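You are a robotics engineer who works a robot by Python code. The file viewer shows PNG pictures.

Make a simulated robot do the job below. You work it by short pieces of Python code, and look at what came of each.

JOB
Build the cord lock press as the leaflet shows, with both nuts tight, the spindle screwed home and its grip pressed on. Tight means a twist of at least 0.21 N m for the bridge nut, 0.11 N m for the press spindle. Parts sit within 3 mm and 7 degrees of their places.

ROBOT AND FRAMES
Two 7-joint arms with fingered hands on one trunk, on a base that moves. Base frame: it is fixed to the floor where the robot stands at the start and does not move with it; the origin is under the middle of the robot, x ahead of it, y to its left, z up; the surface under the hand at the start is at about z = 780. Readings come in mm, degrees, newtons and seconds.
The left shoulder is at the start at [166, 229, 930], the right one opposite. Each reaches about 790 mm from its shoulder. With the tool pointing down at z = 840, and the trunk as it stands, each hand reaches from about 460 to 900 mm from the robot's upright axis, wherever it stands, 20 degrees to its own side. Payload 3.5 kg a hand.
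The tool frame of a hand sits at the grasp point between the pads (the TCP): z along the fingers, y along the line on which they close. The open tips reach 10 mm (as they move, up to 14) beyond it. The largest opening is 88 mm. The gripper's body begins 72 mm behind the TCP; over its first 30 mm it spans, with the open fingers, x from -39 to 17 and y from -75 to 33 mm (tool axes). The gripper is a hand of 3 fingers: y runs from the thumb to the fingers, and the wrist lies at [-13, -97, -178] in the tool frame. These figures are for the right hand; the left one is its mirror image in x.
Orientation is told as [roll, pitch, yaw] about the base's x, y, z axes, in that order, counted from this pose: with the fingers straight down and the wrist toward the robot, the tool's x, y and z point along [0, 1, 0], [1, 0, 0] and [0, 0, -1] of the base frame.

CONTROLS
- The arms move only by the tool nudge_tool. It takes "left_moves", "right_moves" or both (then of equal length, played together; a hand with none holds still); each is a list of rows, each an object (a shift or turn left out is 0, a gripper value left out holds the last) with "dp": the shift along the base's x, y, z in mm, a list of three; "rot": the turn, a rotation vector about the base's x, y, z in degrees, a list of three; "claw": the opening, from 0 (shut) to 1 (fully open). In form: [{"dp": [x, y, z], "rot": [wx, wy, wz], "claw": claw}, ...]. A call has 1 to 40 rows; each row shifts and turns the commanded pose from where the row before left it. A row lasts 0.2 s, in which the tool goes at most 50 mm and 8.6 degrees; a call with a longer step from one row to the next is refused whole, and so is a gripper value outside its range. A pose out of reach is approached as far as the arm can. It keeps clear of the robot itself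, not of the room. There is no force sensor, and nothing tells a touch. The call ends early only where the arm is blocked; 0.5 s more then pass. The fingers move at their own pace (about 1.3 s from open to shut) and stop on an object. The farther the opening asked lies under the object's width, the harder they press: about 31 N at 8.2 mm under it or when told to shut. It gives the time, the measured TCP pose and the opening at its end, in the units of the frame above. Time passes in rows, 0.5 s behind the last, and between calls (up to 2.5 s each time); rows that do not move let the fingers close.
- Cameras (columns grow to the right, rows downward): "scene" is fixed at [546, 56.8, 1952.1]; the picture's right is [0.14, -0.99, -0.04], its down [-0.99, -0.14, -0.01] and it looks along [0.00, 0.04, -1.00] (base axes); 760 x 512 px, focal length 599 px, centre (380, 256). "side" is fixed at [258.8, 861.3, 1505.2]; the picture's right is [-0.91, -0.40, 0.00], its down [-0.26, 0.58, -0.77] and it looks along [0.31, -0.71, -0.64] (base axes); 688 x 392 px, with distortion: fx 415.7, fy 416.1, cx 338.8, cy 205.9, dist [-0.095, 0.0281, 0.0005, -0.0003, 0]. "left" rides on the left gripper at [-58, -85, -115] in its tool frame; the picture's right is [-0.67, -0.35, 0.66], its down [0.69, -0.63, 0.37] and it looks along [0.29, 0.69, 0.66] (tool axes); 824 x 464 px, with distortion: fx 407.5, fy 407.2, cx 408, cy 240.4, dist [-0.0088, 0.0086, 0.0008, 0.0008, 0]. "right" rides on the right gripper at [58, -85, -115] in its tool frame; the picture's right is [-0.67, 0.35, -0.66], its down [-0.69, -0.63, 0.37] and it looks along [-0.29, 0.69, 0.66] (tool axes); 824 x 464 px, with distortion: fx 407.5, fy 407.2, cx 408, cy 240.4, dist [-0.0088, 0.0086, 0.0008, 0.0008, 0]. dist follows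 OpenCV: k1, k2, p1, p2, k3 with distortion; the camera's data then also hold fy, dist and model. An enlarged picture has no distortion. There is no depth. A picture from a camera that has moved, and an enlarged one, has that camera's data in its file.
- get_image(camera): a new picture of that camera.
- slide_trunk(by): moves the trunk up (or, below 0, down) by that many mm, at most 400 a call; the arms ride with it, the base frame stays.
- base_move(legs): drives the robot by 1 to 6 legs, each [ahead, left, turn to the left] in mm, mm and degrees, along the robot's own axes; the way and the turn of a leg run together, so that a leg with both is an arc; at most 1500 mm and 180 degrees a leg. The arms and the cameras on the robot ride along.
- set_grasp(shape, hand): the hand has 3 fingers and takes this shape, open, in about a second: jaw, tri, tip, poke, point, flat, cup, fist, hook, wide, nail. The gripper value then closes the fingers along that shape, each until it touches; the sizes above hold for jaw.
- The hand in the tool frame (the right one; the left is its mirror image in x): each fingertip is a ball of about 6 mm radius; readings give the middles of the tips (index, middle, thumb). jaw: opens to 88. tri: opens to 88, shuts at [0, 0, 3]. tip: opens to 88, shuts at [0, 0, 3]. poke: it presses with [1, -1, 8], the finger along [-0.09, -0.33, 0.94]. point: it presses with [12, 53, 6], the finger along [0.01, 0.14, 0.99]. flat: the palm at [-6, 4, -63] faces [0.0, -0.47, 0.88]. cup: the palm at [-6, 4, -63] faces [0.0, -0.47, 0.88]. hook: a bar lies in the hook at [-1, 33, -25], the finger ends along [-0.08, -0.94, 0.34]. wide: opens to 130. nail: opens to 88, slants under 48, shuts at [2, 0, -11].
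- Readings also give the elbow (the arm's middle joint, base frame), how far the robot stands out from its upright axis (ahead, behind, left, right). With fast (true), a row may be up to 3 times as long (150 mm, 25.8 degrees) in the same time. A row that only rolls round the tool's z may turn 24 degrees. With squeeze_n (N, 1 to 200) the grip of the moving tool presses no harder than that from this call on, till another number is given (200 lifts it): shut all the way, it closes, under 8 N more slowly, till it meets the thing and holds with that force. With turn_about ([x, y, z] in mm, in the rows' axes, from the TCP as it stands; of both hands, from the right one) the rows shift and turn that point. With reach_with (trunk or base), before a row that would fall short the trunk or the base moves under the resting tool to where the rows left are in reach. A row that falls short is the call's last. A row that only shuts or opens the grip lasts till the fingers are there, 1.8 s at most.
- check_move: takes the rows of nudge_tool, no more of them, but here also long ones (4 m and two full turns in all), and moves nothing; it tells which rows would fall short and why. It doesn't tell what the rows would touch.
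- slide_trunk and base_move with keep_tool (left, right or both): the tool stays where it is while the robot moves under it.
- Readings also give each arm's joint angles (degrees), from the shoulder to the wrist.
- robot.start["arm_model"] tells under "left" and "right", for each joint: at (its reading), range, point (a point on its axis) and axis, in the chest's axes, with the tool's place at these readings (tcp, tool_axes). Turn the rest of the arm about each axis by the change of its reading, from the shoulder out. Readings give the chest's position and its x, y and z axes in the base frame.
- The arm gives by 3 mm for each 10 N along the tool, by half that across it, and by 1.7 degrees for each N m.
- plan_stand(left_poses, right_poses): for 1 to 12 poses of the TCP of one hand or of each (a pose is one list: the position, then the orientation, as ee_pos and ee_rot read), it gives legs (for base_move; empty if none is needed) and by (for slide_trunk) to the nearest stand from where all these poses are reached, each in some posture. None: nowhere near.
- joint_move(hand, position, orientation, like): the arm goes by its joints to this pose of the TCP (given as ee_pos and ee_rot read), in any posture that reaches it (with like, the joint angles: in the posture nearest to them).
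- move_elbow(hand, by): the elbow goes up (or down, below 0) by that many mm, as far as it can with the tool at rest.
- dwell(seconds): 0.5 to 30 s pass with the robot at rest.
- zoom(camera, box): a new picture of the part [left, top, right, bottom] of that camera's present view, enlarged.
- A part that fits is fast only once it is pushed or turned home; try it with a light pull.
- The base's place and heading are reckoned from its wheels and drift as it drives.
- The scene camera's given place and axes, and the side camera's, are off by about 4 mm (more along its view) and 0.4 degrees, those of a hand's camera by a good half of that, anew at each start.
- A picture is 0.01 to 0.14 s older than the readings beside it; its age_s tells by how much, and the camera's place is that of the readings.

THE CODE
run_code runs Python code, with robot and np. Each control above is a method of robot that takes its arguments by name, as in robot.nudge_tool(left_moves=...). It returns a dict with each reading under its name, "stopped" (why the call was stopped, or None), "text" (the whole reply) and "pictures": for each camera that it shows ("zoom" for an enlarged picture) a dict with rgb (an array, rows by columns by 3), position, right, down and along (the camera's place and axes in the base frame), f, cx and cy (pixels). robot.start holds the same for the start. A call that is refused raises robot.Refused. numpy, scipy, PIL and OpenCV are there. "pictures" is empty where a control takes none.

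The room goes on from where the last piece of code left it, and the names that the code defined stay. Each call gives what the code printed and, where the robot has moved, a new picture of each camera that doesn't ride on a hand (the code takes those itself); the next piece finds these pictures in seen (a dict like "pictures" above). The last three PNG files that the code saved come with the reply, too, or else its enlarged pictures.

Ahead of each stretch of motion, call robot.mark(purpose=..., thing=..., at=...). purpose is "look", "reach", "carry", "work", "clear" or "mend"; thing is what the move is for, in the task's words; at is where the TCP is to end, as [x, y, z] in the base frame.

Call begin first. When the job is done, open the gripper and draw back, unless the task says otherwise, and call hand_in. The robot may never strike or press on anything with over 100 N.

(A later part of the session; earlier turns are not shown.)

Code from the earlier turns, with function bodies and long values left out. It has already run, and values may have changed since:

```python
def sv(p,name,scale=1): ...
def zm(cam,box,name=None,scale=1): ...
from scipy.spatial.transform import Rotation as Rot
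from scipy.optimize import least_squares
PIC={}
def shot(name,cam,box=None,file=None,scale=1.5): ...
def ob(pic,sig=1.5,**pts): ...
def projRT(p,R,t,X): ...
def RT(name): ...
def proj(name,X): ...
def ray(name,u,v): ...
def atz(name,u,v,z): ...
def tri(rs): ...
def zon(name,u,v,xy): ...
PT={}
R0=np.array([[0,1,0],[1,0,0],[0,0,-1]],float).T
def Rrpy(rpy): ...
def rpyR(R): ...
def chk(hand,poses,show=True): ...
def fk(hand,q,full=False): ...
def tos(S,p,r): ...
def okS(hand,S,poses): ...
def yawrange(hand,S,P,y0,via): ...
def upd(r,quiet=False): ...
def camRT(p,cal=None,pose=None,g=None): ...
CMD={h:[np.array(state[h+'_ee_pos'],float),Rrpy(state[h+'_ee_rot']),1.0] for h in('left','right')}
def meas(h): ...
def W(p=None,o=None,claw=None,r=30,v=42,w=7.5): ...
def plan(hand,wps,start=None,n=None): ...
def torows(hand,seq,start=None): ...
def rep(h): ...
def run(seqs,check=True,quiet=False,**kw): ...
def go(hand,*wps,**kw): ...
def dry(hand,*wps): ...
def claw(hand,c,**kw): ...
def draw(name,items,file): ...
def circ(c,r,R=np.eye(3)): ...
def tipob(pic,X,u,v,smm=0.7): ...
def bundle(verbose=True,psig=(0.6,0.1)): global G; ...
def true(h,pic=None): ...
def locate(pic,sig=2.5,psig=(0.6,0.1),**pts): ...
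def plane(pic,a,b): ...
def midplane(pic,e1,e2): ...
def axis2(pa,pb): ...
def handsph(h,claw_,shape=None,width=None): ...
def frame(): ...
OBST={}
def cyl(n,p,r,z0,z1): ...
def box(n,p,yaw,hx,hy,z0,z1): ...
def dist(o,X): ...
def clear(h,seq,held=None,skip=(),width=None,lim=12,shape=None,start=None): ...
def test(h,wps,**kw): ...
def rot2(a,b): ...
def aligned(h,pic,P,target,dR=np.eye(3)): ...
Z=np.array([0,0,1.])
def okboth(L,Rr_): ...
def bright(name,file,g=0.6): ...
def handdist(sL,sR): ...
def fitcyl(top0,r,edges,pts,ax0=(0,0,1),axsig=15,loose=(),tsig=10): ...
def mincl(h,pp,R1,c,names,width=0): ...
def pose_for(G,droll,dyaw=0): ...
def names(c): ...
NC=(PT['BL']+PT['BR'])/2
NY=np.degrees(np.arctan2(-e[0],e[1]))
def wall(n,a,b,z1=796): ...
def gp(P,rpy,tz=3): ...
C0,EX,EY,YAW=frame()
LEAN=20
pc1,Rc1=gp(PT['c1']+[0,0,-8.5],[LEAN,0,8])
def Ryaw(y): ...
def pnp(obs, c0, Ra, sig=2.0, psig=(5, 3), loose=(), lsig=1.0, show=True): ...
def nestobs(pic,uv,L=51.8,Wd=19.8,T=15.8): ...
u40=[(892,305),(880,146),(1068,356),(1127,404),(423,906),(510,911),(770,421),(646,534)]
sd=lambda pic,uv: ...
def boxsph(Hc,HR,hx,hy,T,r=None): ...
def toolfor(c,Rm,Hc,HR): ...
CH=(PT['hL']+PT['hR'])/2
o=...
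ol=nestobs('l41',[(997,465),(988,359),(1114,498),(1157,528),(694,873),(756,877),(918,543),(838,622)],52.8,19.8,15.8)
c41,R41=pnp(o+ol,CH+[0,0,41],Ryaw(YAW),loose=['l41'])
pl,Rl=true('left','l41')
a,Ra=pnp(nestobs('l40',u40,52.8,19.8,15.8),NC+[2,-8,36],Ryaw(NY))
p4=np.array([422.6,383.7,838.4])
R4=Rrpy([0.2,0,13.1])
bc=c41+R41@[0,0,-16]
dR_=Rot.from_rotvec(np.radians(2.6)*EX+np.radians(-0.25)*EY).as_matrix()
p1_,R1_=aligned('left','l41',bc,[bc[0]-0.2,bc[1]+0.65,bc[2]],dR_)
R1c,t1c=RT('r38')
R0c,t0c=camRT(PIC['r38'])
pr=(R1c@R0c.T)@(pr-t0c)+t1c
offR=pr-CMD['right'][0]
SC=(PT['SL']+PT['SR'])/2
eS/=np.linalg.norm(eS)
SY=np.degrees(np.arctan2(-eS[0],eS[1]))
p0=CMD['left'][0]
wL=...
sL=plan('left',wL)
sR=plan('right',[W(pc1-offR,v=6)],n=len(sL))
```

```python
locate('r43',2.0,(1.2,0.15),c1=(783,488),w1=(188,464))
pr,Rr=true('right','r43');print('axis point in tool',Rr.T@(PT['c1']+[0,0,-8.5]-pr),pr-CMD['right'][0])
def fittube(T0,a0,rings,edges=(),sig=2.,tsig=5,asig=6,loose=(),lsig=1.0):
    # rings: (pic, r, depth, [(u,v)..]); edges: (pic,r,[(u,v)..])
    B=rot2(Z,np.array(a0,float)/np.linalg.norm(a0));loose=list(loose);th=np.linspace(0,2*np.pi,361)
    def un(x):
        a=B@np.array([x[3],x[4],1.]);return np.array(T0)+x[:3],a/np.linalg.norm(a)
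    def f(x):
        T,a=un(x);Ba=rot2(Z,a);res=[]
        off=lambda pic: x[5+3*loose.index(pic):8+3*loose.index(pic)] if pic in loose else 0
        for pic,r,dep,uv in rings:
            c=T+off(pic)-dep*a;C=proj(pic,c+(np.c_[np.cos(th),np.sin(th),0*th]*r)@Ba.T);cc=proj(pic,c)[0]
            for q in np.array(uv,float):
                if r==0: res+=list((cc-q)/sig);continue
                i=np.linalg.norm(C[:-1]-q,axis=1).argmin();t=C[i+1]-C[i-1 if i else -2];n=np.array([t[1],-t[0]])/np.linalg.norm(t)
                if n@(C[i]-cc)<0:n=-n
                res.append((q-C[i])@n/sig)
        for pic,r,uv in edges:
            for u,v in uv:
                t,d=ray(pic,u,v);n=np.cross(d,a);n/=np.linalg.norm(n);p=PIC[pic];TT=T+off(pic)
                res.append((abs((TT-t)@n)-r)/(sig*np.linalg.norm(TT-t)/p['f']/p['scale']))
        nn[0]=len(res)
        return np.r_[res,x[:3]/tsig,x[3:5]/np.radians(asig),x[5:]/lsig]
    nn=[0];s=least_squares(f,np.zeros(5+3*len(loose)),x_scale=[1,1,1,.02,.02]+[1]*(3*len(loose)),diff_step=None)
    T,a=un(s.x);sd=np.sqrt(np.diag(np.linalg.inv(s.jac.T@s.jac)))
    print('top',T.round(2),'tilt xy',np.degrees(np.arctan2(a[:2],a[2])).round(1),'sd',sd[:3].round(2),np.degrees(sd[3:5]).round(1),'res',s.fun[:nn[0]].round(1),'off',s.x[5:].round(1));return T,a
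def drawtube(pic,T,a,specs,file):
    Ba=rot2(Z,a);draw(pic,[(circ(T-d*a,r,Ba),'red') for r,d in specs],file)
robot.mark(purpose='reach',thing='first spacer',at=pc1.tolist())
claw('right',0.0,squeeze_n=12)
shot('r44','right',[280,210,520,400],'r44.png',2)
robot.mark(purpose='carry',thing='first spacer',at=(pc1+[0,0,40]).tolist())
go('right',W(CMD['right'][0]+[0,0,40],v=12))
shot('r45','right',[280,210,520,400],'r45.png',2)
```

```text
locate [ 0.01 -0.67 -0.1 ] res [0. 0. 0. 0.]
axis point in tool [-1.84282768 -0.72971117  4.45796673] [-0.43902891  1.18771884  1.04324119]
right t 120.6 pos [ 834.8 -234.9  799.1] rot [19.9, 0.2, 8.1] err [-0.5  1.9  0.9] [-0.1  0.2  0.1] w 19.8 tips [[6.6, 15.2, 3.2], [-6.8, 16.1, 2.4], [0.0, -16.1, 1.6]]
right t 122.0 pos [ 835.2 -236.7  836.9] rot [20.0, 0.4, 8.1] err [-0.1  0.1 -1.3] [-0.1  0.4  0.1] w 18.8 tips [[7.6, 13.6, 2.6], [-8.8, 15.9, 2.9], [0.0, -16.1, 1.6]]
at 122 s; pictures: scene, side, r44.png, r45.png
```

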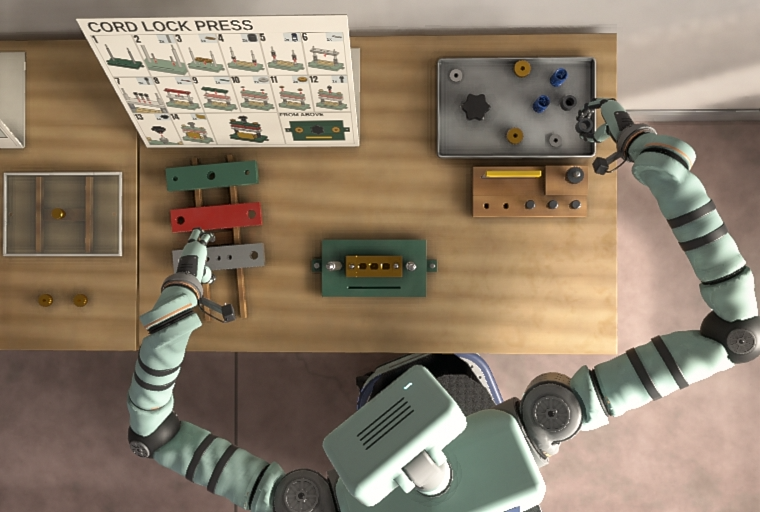

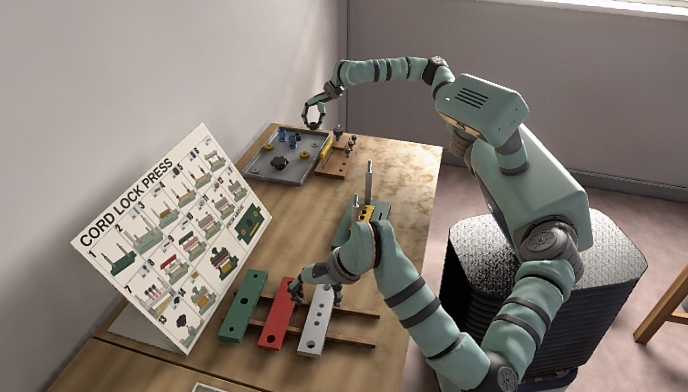

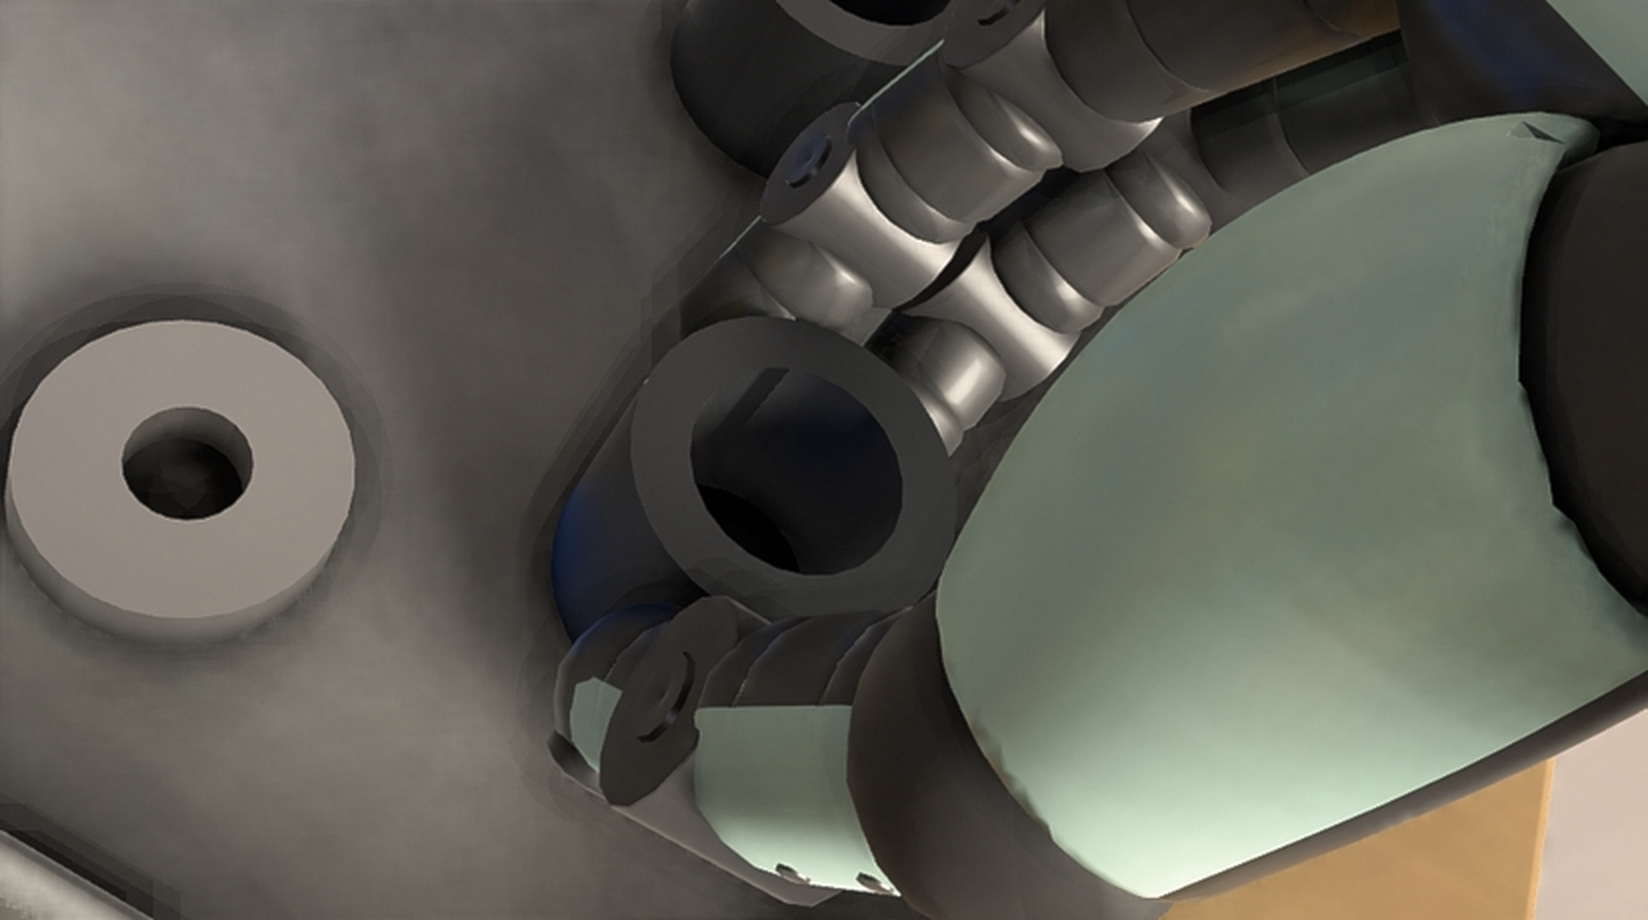

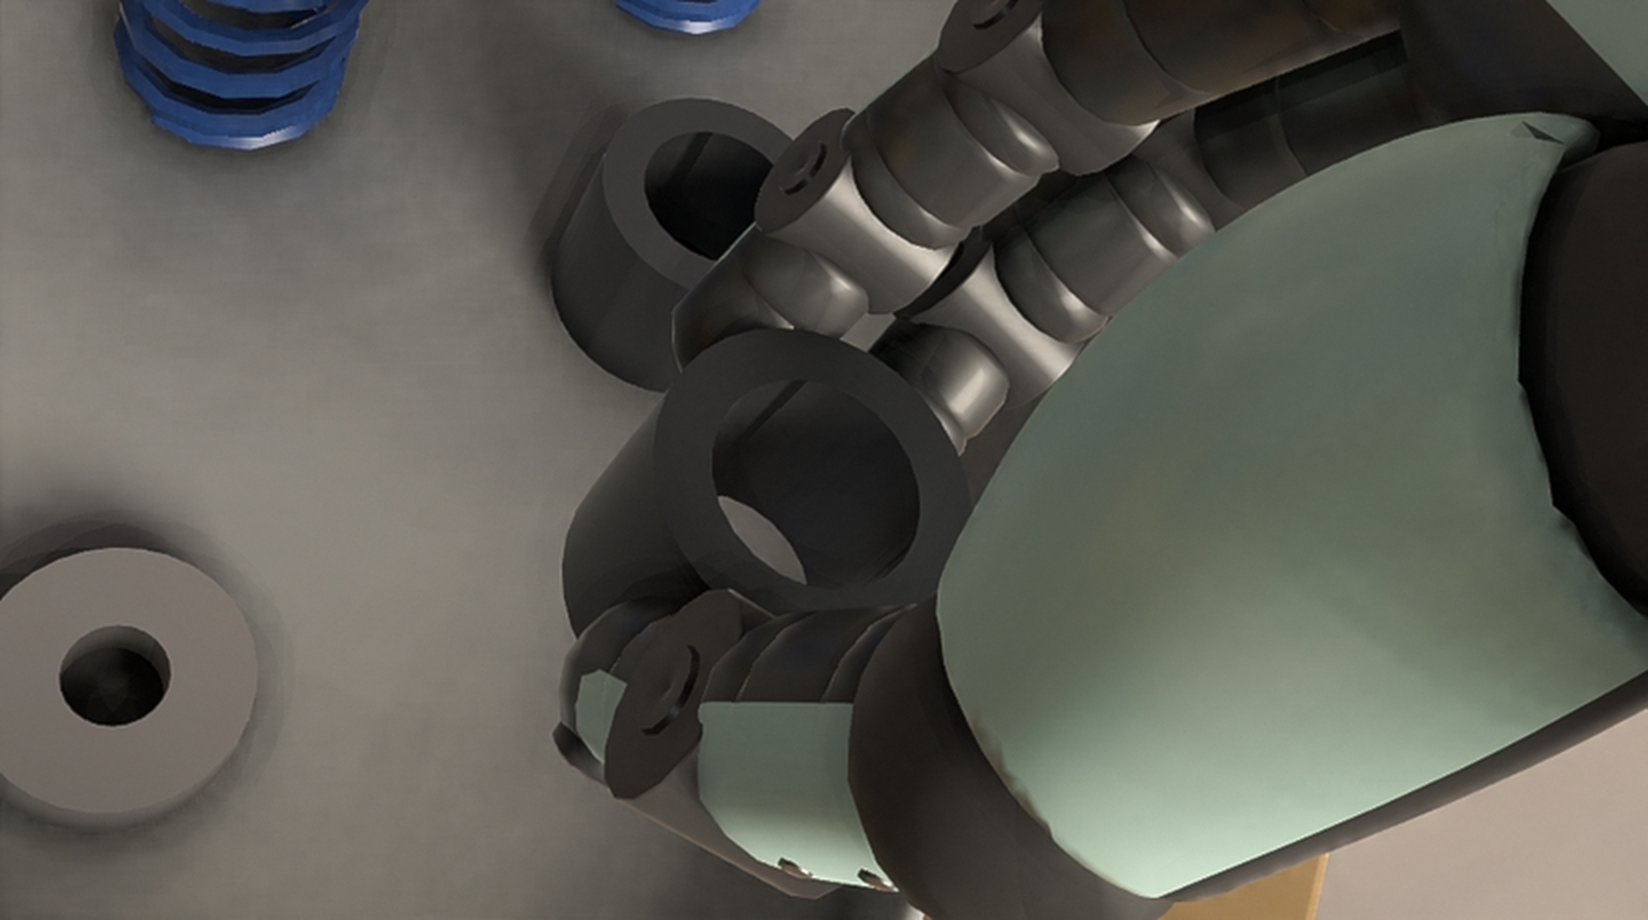

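```python
pr,Rr=meas('right')
T,a=fittube(pr+[0,0,6],Z,[('r45',8.5,0,[(712,460),(760,389),(815,380),(880,412),(919,505),(890,571),(830,587),(760,555)]),('r45',13.1,0,[(655,440),(700,350),(775,328),(870,354),(960,456)]),('r45',8.5,20,[(725,497),(775,527),(803,575)]),('r45',13.1,20,[(562,575),(575,512),(572,630)])],[('r45',13.1,[(665,393),(590,488)])])
drawtube('r45',T,a,[(8.5,0),(13.1,0),(8.5,20),(13.1,20)],'a.png')
HT=Rr.T@(T-pr);HA=Rr.T@a;print(HT,HA)
def tubepose(top,yaw,HT,HA,lean=LEAN):
    Rn=Rrpy([lean,0,yaw]);Rn=rot2(Rn@HA,Z)@Rn
    return np.array(top)-Rn@HT,Rn
pt,Rt=tubepose(PT['sR']+[0,0,20+6],35,HT,HA);print(pt,rpyR(Rt))
del OBST['c1']
held=[(HT-HA*d,13) for d in(8,12)]
wR=[W(CMD['right'][0]+[-20,25,70],r=40,v=36),W([620,10,985],Rt,r=50),W(pt+[8,-3,8],r=10,v=30),W(pt,v=10)]
sR=test('right',wR,held=held,width=22,lim=25)
```

```text
top [ 836.83 -237.19  843.33] tilt xy [ 2.  -2.9] sd [0.33 0.06 0.47] [0.3 0.3] res [ 0.7 -1.6  0.6  1.8 -0.7 -0.2  0.  -0.1 -0.1  0.9 -0.6 -0.3  0.2  0.2  0.1 -0.6 -0.2 -0.1  0.4 -0.4 -0. ] off []
[ 1.53276733  1.49735375 -6.29347501] [ 0.28966872  0.02089203 -0.95689893]
[534.77004542  41.56260143 962.8624906 ] [16.84190927 -1.19711217 35.03300142]
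rows 15 near: {'studR': (1.4, 'held', 14)}
every row is in reach
at 122 s; pictures: scene, side, a.png
```

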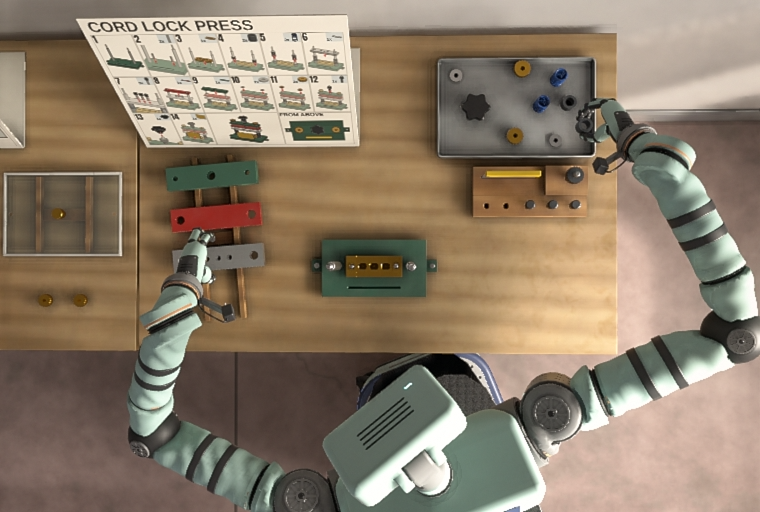

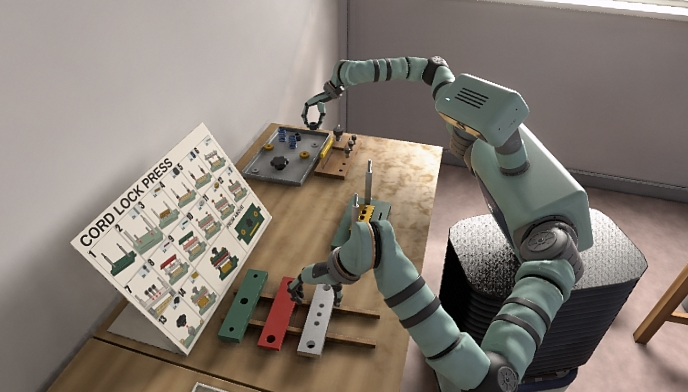

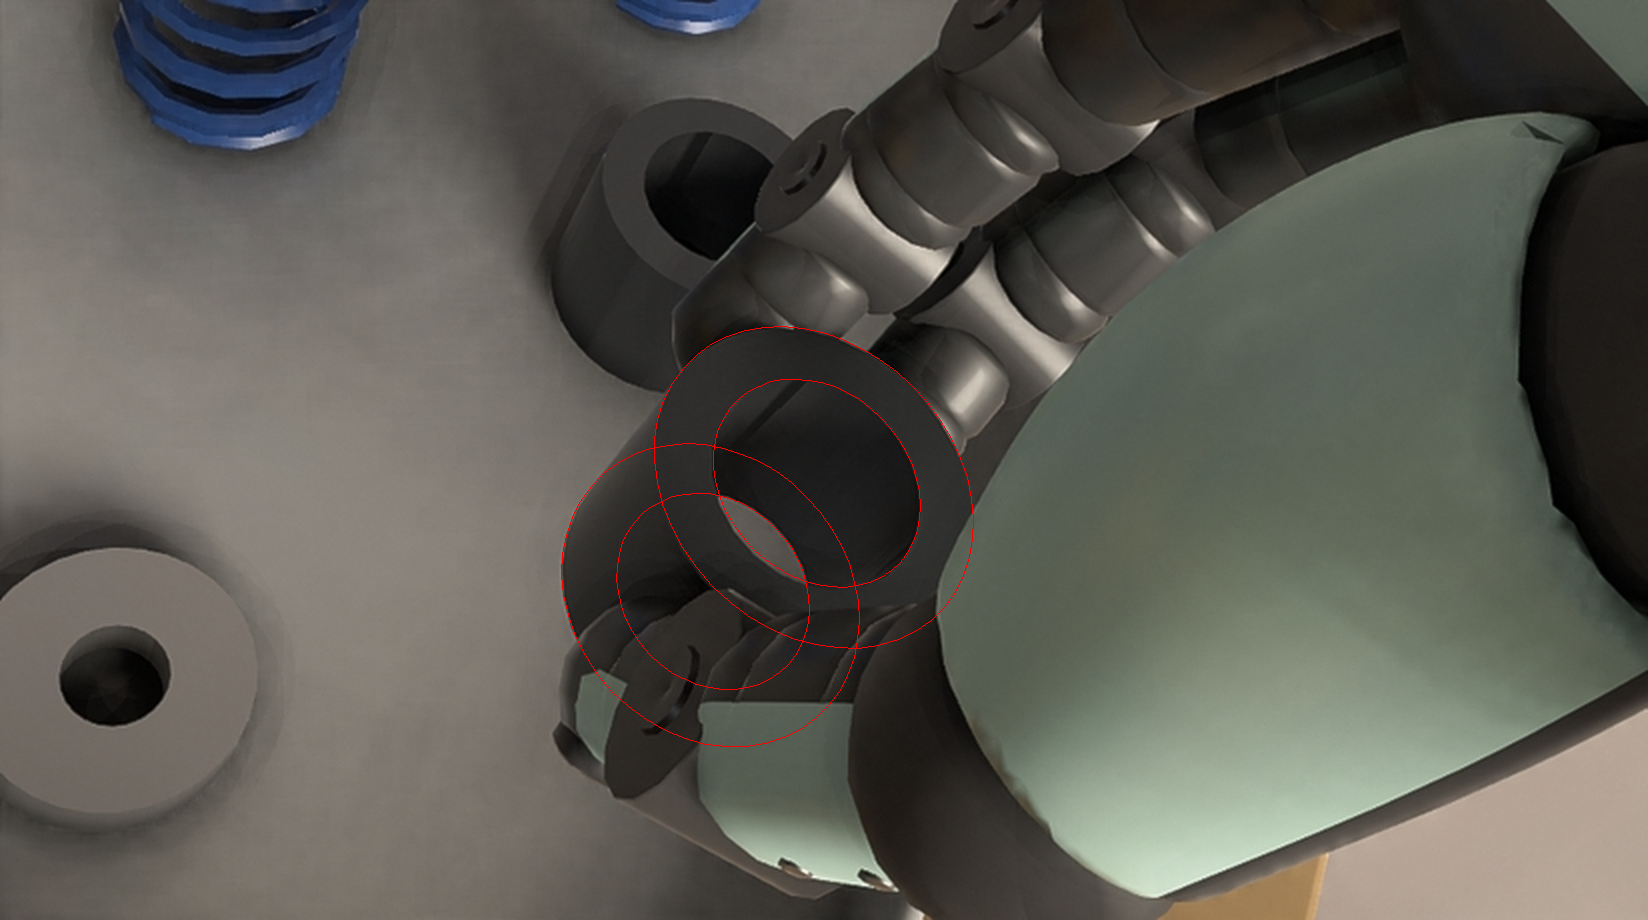

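```python
robot.mark(purpose='carry',thing='first spacer',at=pt.tolist())
run({'right':sR})
shot('r46','right',[280,210,520,400],'r46.png',2)
shot('r46f','right',None,'r46f.png',2)
shot('sd46','side',[345,135,400,185],'sd46.png',2)
pr,Rr=meas('right');drawtube('r46',pr+Rr@HT,Rr@HA,[(8.5,0),(13.1,0),(8.5,20),(13.1,20)],'r46.png')
```

```text
right t 126.1 pos [532.8  41.1 963.6] rot [16.9, -1.3, 35.0] err [-2.  -0.5  0.7] [ 0.1 -0.1 -0. ] w 17.3 tips [[7.6, 13.3, 3.1], [-7.1, 17.3, 2.9], [-0.9, -16.5, 2.6]]
at 126 s; pictures: scene, side, r46f.png, sd46.png, r46.png
```

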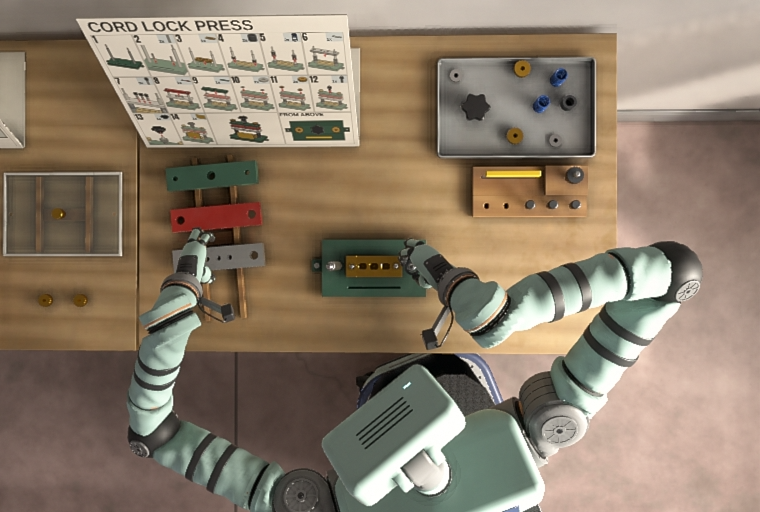

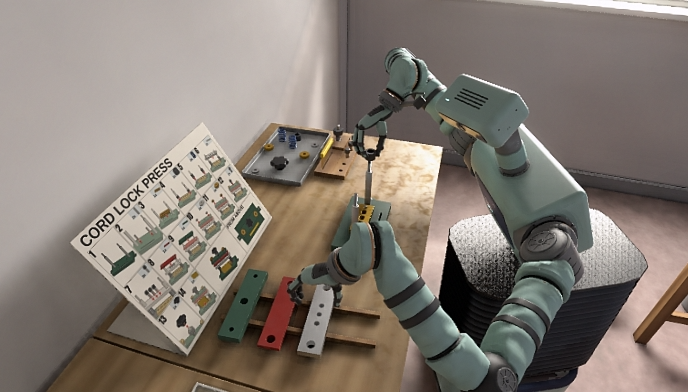

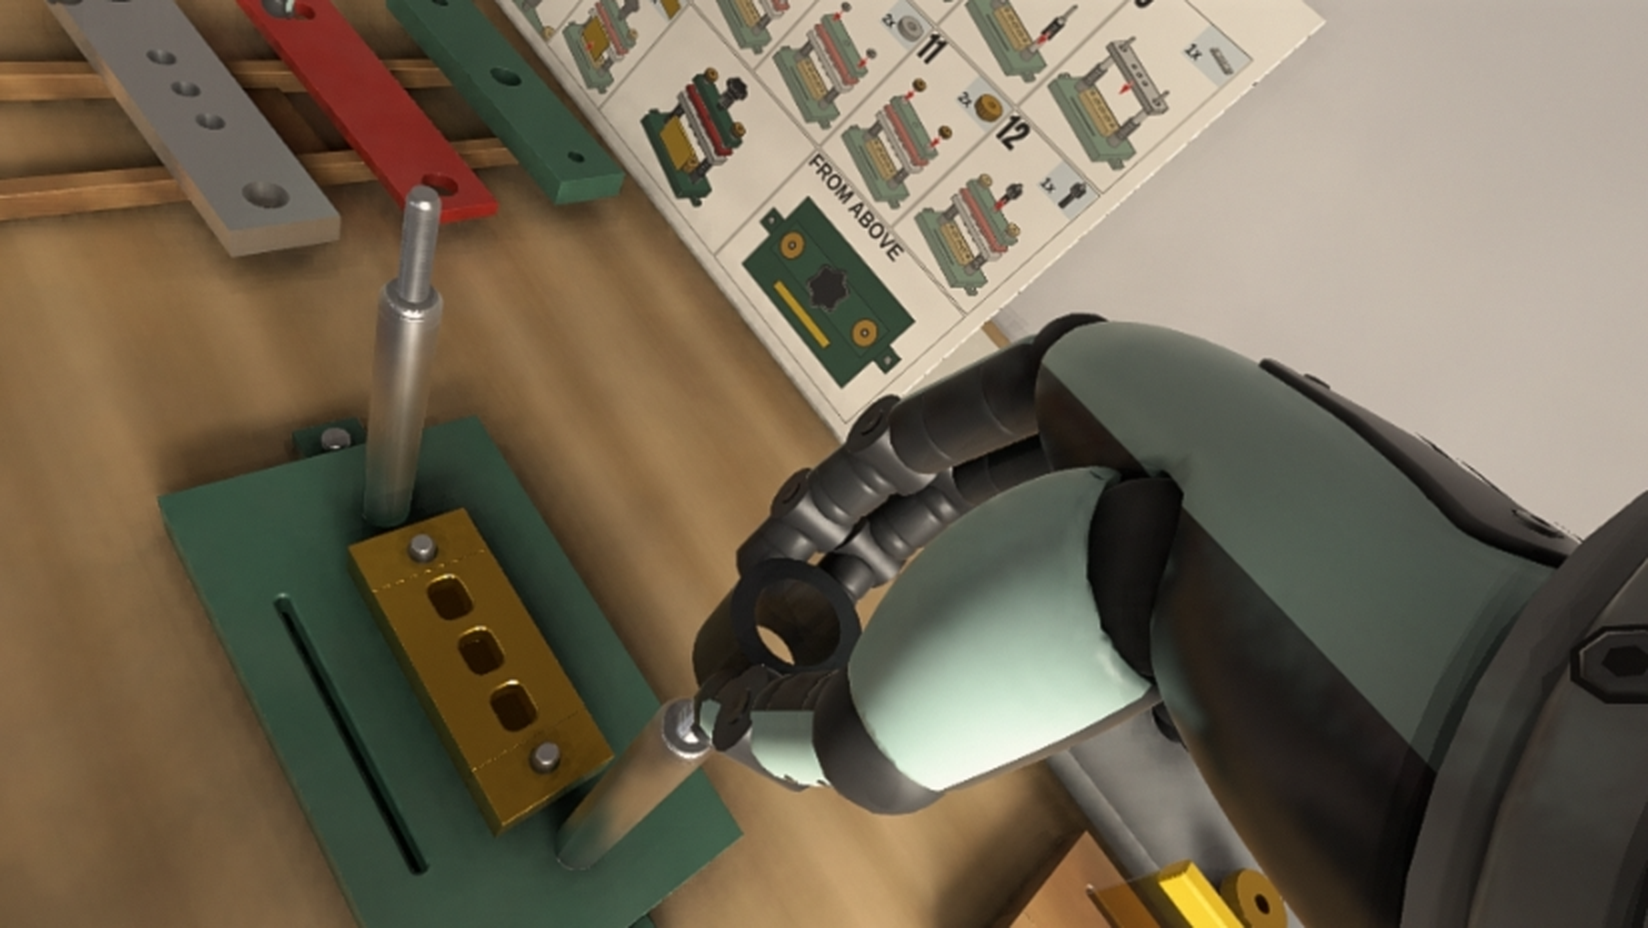

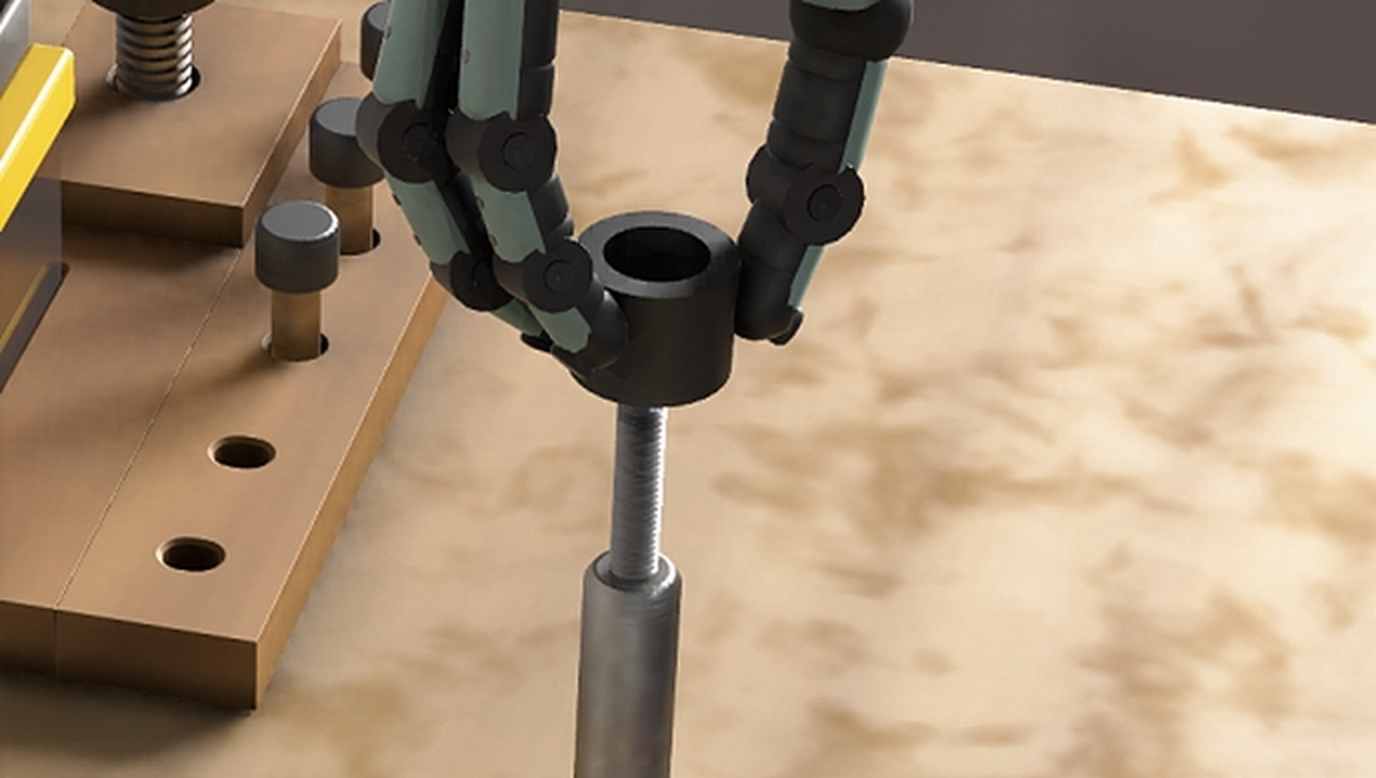

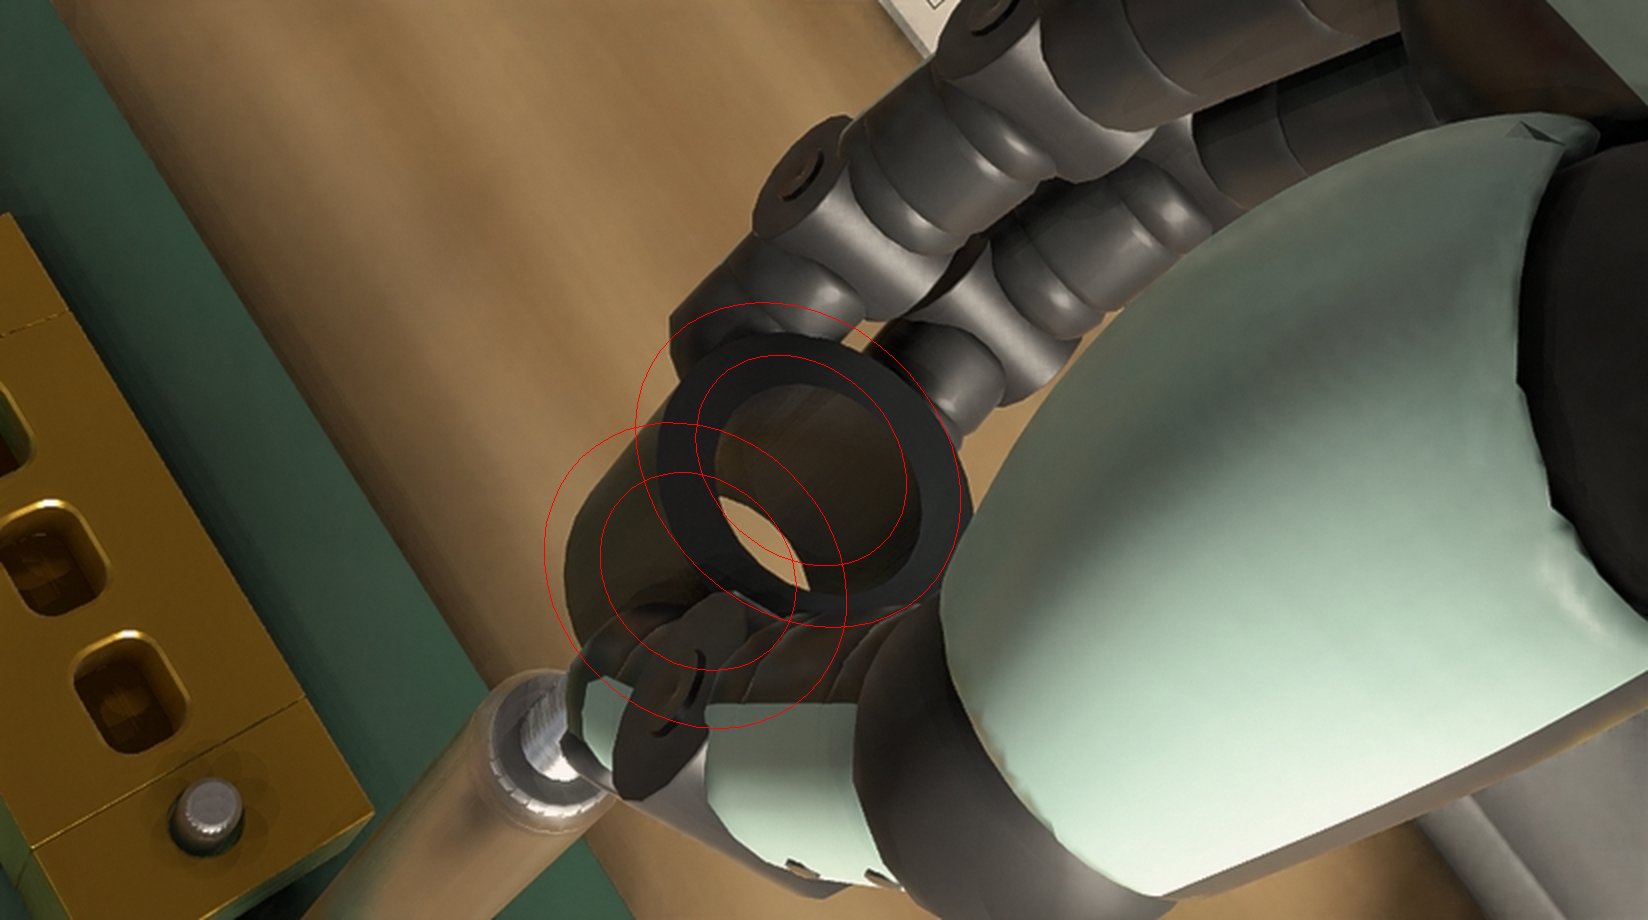

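```python
r=robot.zoom(camera='right',box=[280,210,520,400]);print([k for k in r if k!='pictures'],r.get('right_ee_pos'))
MNT={}
for h_ in('left','right'):
    q=robot.start['pictures'][h_];Rc=np.array([q['right'],q['down'],q['along']],float).T
    Rt0=Rrpy(robot.start[h_+'_ee_rot']);u_,_,vt_=np.linalg.svd(Rt0.T@Rc)
    MNT[h_]=(Rt0.T@(np.array(q['position'])-robot.start[h_+'_ee_pos']),u_@vt_);print(h_,MNT[h_])
def toolpic(pic,fix=True):
    q=PIC[pic];camRT(q);Rt=q['_R']@MNT[q['cam']][1].T;pp=np.array(q['position'],float)-Rt@MNT[q['cam']][0]
    if not fix: return pp,Rt
    R1,t1=RT(pic);R0_,t0=camRT(q);D=R1@R0_.T
    return D@(pp-t0)+t1,D@Rt
for k in['r38','r43','r44','r45','r46','r46f','l37','l38','l39','l40','l41','l42']:
    pp,RR=toolpic(k,False);print(k,pp.round(1),rpyR(RR).round(1))
```

```text
['stopped', 'text', '2.41 times; it has an f, cx and cy of its own'] None
left (array([ -57.7052646 ,  -86.5       , -115.99927774]), array([[-0.66869831,  0.68623155,  0.28623212],
       [-0.34669882, -0.62832463,  0.69642522],
       [ 0.65775565,  0.36646203,  0.65807529]]))
right (array([  58.99809308,  -85.49533525, -114.95095765]), array([[-0.6722505 , -0.6820606 , -0.28787601],
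       [ 0.34483073, -0.63257481,  0.69349901],
       [-0.65511147,  0.36693656,  0.66044419]]))
r38 [ 832.4 -237.3  840. ] [19.9  0.2  8.4]
r43 [ 834.6 -236.7  797.7] [19.9  0.2  8.4]
r44 [ 834.6 -236.6  797.5] [19.9  0.2  8.4]
r45 [ 834.9 -236.8  837.9] [19.9  0.2  8.3]
r46 [534.3  39.4 962.5] [16.8 -1.2 35.2]
r46f [534.3  39.4 962.5] [16.8 -1.2 35.2]
l37 [421.4 393.3 856.5] [ 0.1  0.1 13.1]
l38 [421.4 394.6 801.1] [ 0.   0.2 13. ]
l39 [422.8 391.5 801. ] [-0.   0.1 13.1]
l40 [424.9 384.6 838.3] [ 0.   0.1 13.1]
l41 [528.2 106.9 833.1] [ 0.  -0.4  8.8]
l42 [526.9 107.6 811. ] [ 2.7 -0.5  8.9]
at 126 s; pictures: 560_zoom.png
```

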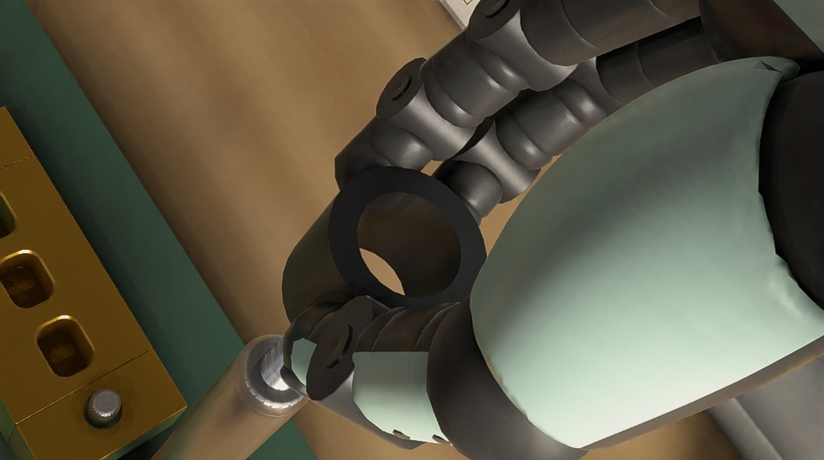

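```python
MNT['right']=(np.array([58.,-85,-115]),Rot.from_rotvec([0,0,np.radians(-0.27)]).as_matrix()@MNT['right'][1])
MNT['left']=(np.array([-58.,-85,-115]),MNT['left'][1])
def true(h,pic): return toolpic(pic)
print(rpyR(toolpic('r43',False)[1]))
PT['dL']=PT['hL']+[0,0,20.05];PT['dR']=PT['hR']+[0,0,20.05]
ob('r46',2.5,dR=(210,808))
locate('r46f',2.0,(1.2,0.15),sL=(423,193),dL=(422,543),bNL=(159,497),bFL=(477,417),bFR=(744,834),SR=(266,194),GR=(576,157))
pr,Rr=true('right','r46');print(pr-CMD['right'][0])
rg=[('r46',8.5,0,[(715,462),(762,393),(815,385),(880,416),(921,508),(892,575),(830,592)]),('r46',13.1,0,[(657,445),(702,355),(778,333),(865,354),(961,458)]),('r46',8.5,20,[(722,496),(778,527),(808,583)]),('r46',13.1,20,[(565,575),(577,515),(574,630)])]
eg=[('r46',13.1,[(668,395),(592,491)])]
T,a=fittube(PT['sR']+[0,0,26],Z,rg,eg)
T,a=fittube(PT['sR']+[0,0,26],Z,rg+[('sd46',8.5,0,[(603,253),(710,256),(657,226),(656,282)]),('sd46',13.1,20,[(652,407),(710,395),(595,393)])],eg+[('sd46',13.1,[(731,365)])])
print('bottom-axis',T-20*a-PT['sR'])
drawtube('sd46',T,a,[(8.5,0),(13.1,0),(13.1,20)],'a.png')
draw('r46',[(circ(PT['shR']-[0,0,1.5],8),'red'),(circ(PT['shR'],4),'red'),(circ([*PT['shR'][:2],799],8),'red')],'b.png')
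```

```text
[19.86868739  0.31810944  8.12370929]
locate [ 1.08 -0.48 -1.48] res [ 0.8 -1.7  0.2  0.9  1.4 -0.2 -1.8  0.8 -0.8 -0.4 -0.5  1.3 -0.3  0.6 -0.  -0.1]
[-0.89221492 -0.93975079 -0.73988775]
top [536.77  41.07 966.93] tilt xy [-0.4 -0.7] sd [0.32 0.16 0.46] [0.3 0.4] res [ 0.1 -1.2  0.1  1.2 -0.3 -0.3 -0.2 -0.1  0.9 -1.  -0.5  0.3  0.2  0.4 -0.4 -0.1  0.1  0.5  0.1 -0.1] off []
top [535.81  40.62 968.29] tilt xy [-0.6 -0.5] sd [0.11 0.07 0.13] [0.3 0.3] res [-0.3 -1.3 -0.   0.8 -1.2 -1.5 -1.2 -0.9  0.5 -1.4 -1.  -0.8  0.8  0.6 -0.8 -0.9 -0.1 -0.7 -1.2  0.3 -0.5 -0.1 -0.1  0.4 -0.8 -0.3 -0.1  0.4] off []
bottom-axis [-0.06367969 -1.26097364  4.93325048]
at 126 s; pictures: a.png, b.png
```

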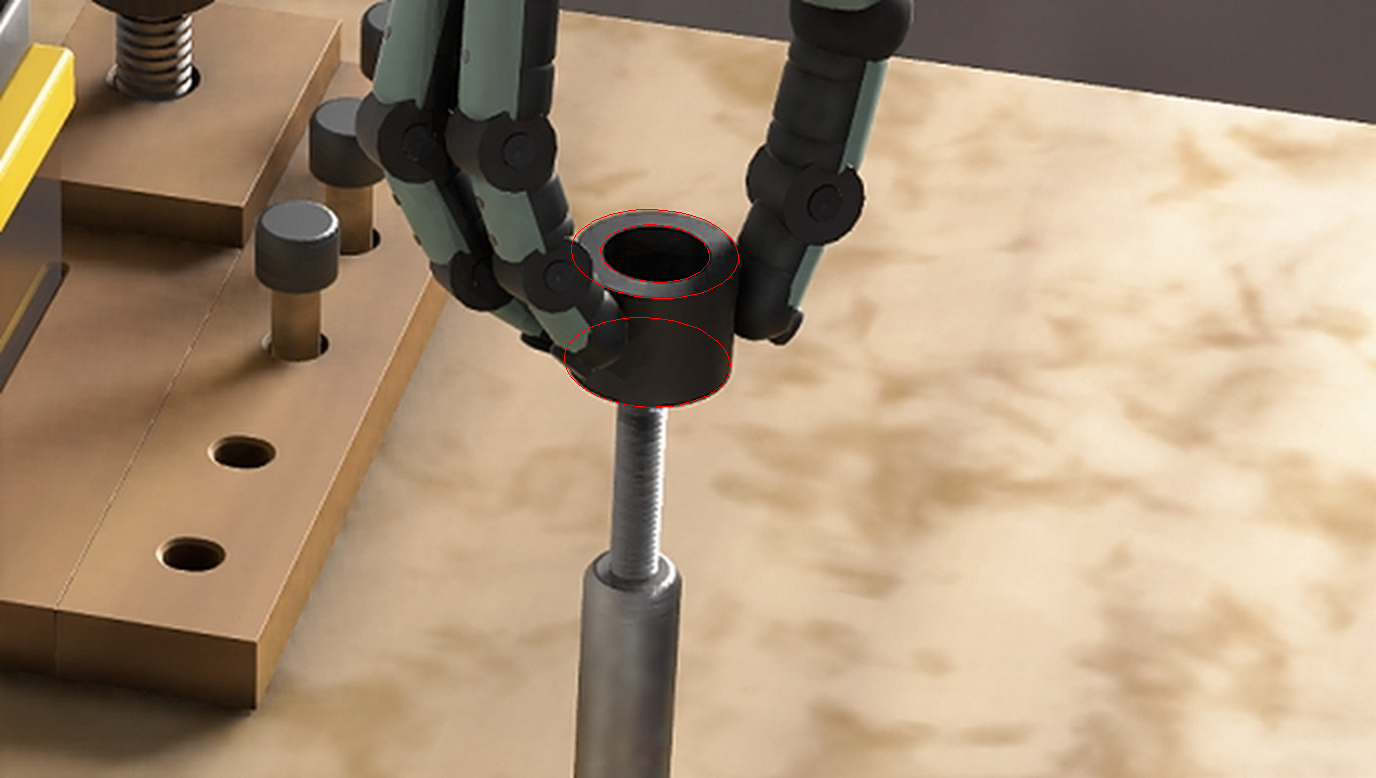

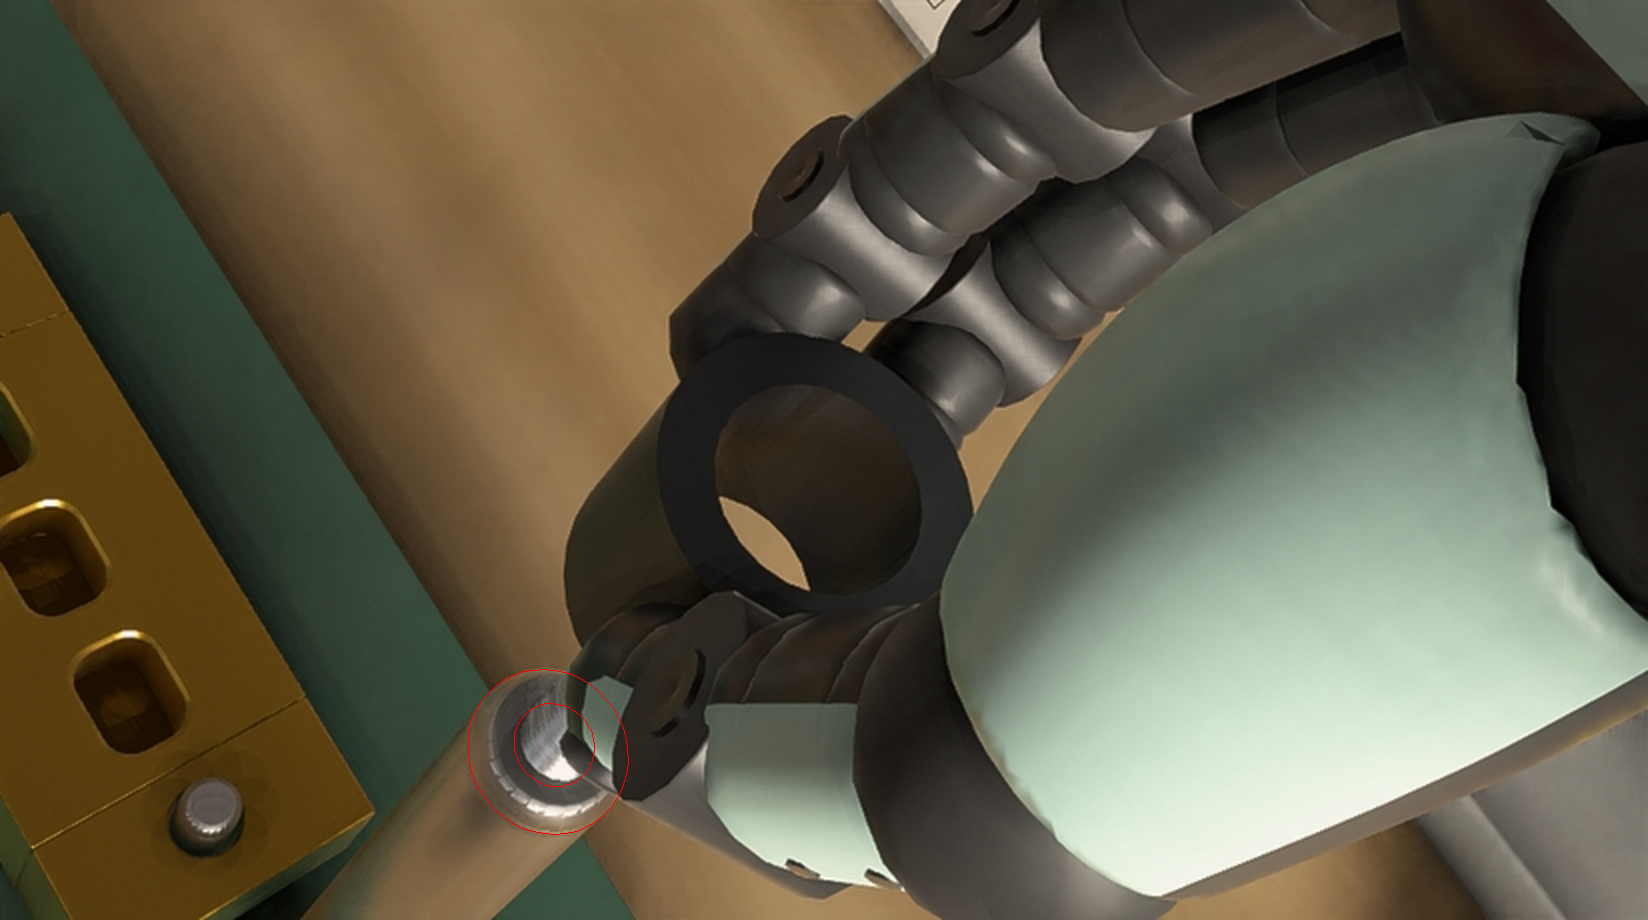

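```python
bot=T-20*a
pA,RA=aligned('right','r46',bot,[*PT['sR'][:2],bot[2]],rot2(a,Z))
def dn(z): return pA+[0,0,z-bot[2]]
wR=[W(dn(936),RA,v=9,r=3),W(dn(914),v=12,r=1),W(dn(902),v=4.5,r=1),W(dn(807),v=14)]
sR=test('right',wR,width=22,lim=14)
robot.mark(purpose='carry',thing='first spacer',at=dn(807).tolist())
run({'right':sR})
shot('r47','right',None,'r47.png',2)
```

```text
rows 15 near: {'studR': (5.4, 'palm', 10), 'colR': (1.4, 'palm', 13), 'dR': (8.3, 'index', 14), 'nest': (0.2, 'index', 14), 'base': (11.6, 'middle', 14)}
every row is in reach
right t 129.6 pos [533.7  42.1 823.1] rot [17.0, -0.5, 35.0] err [-1.3 -0.8  1.5] [ 0.2  0.  -0. ] w 17.9 tips [[8.2, 13.7, 2.9], [-7.1, 17.3, 2.9], [0.6, -15.1, 1.9]]
at 130 s; pictures: scene, side, r47.png
```

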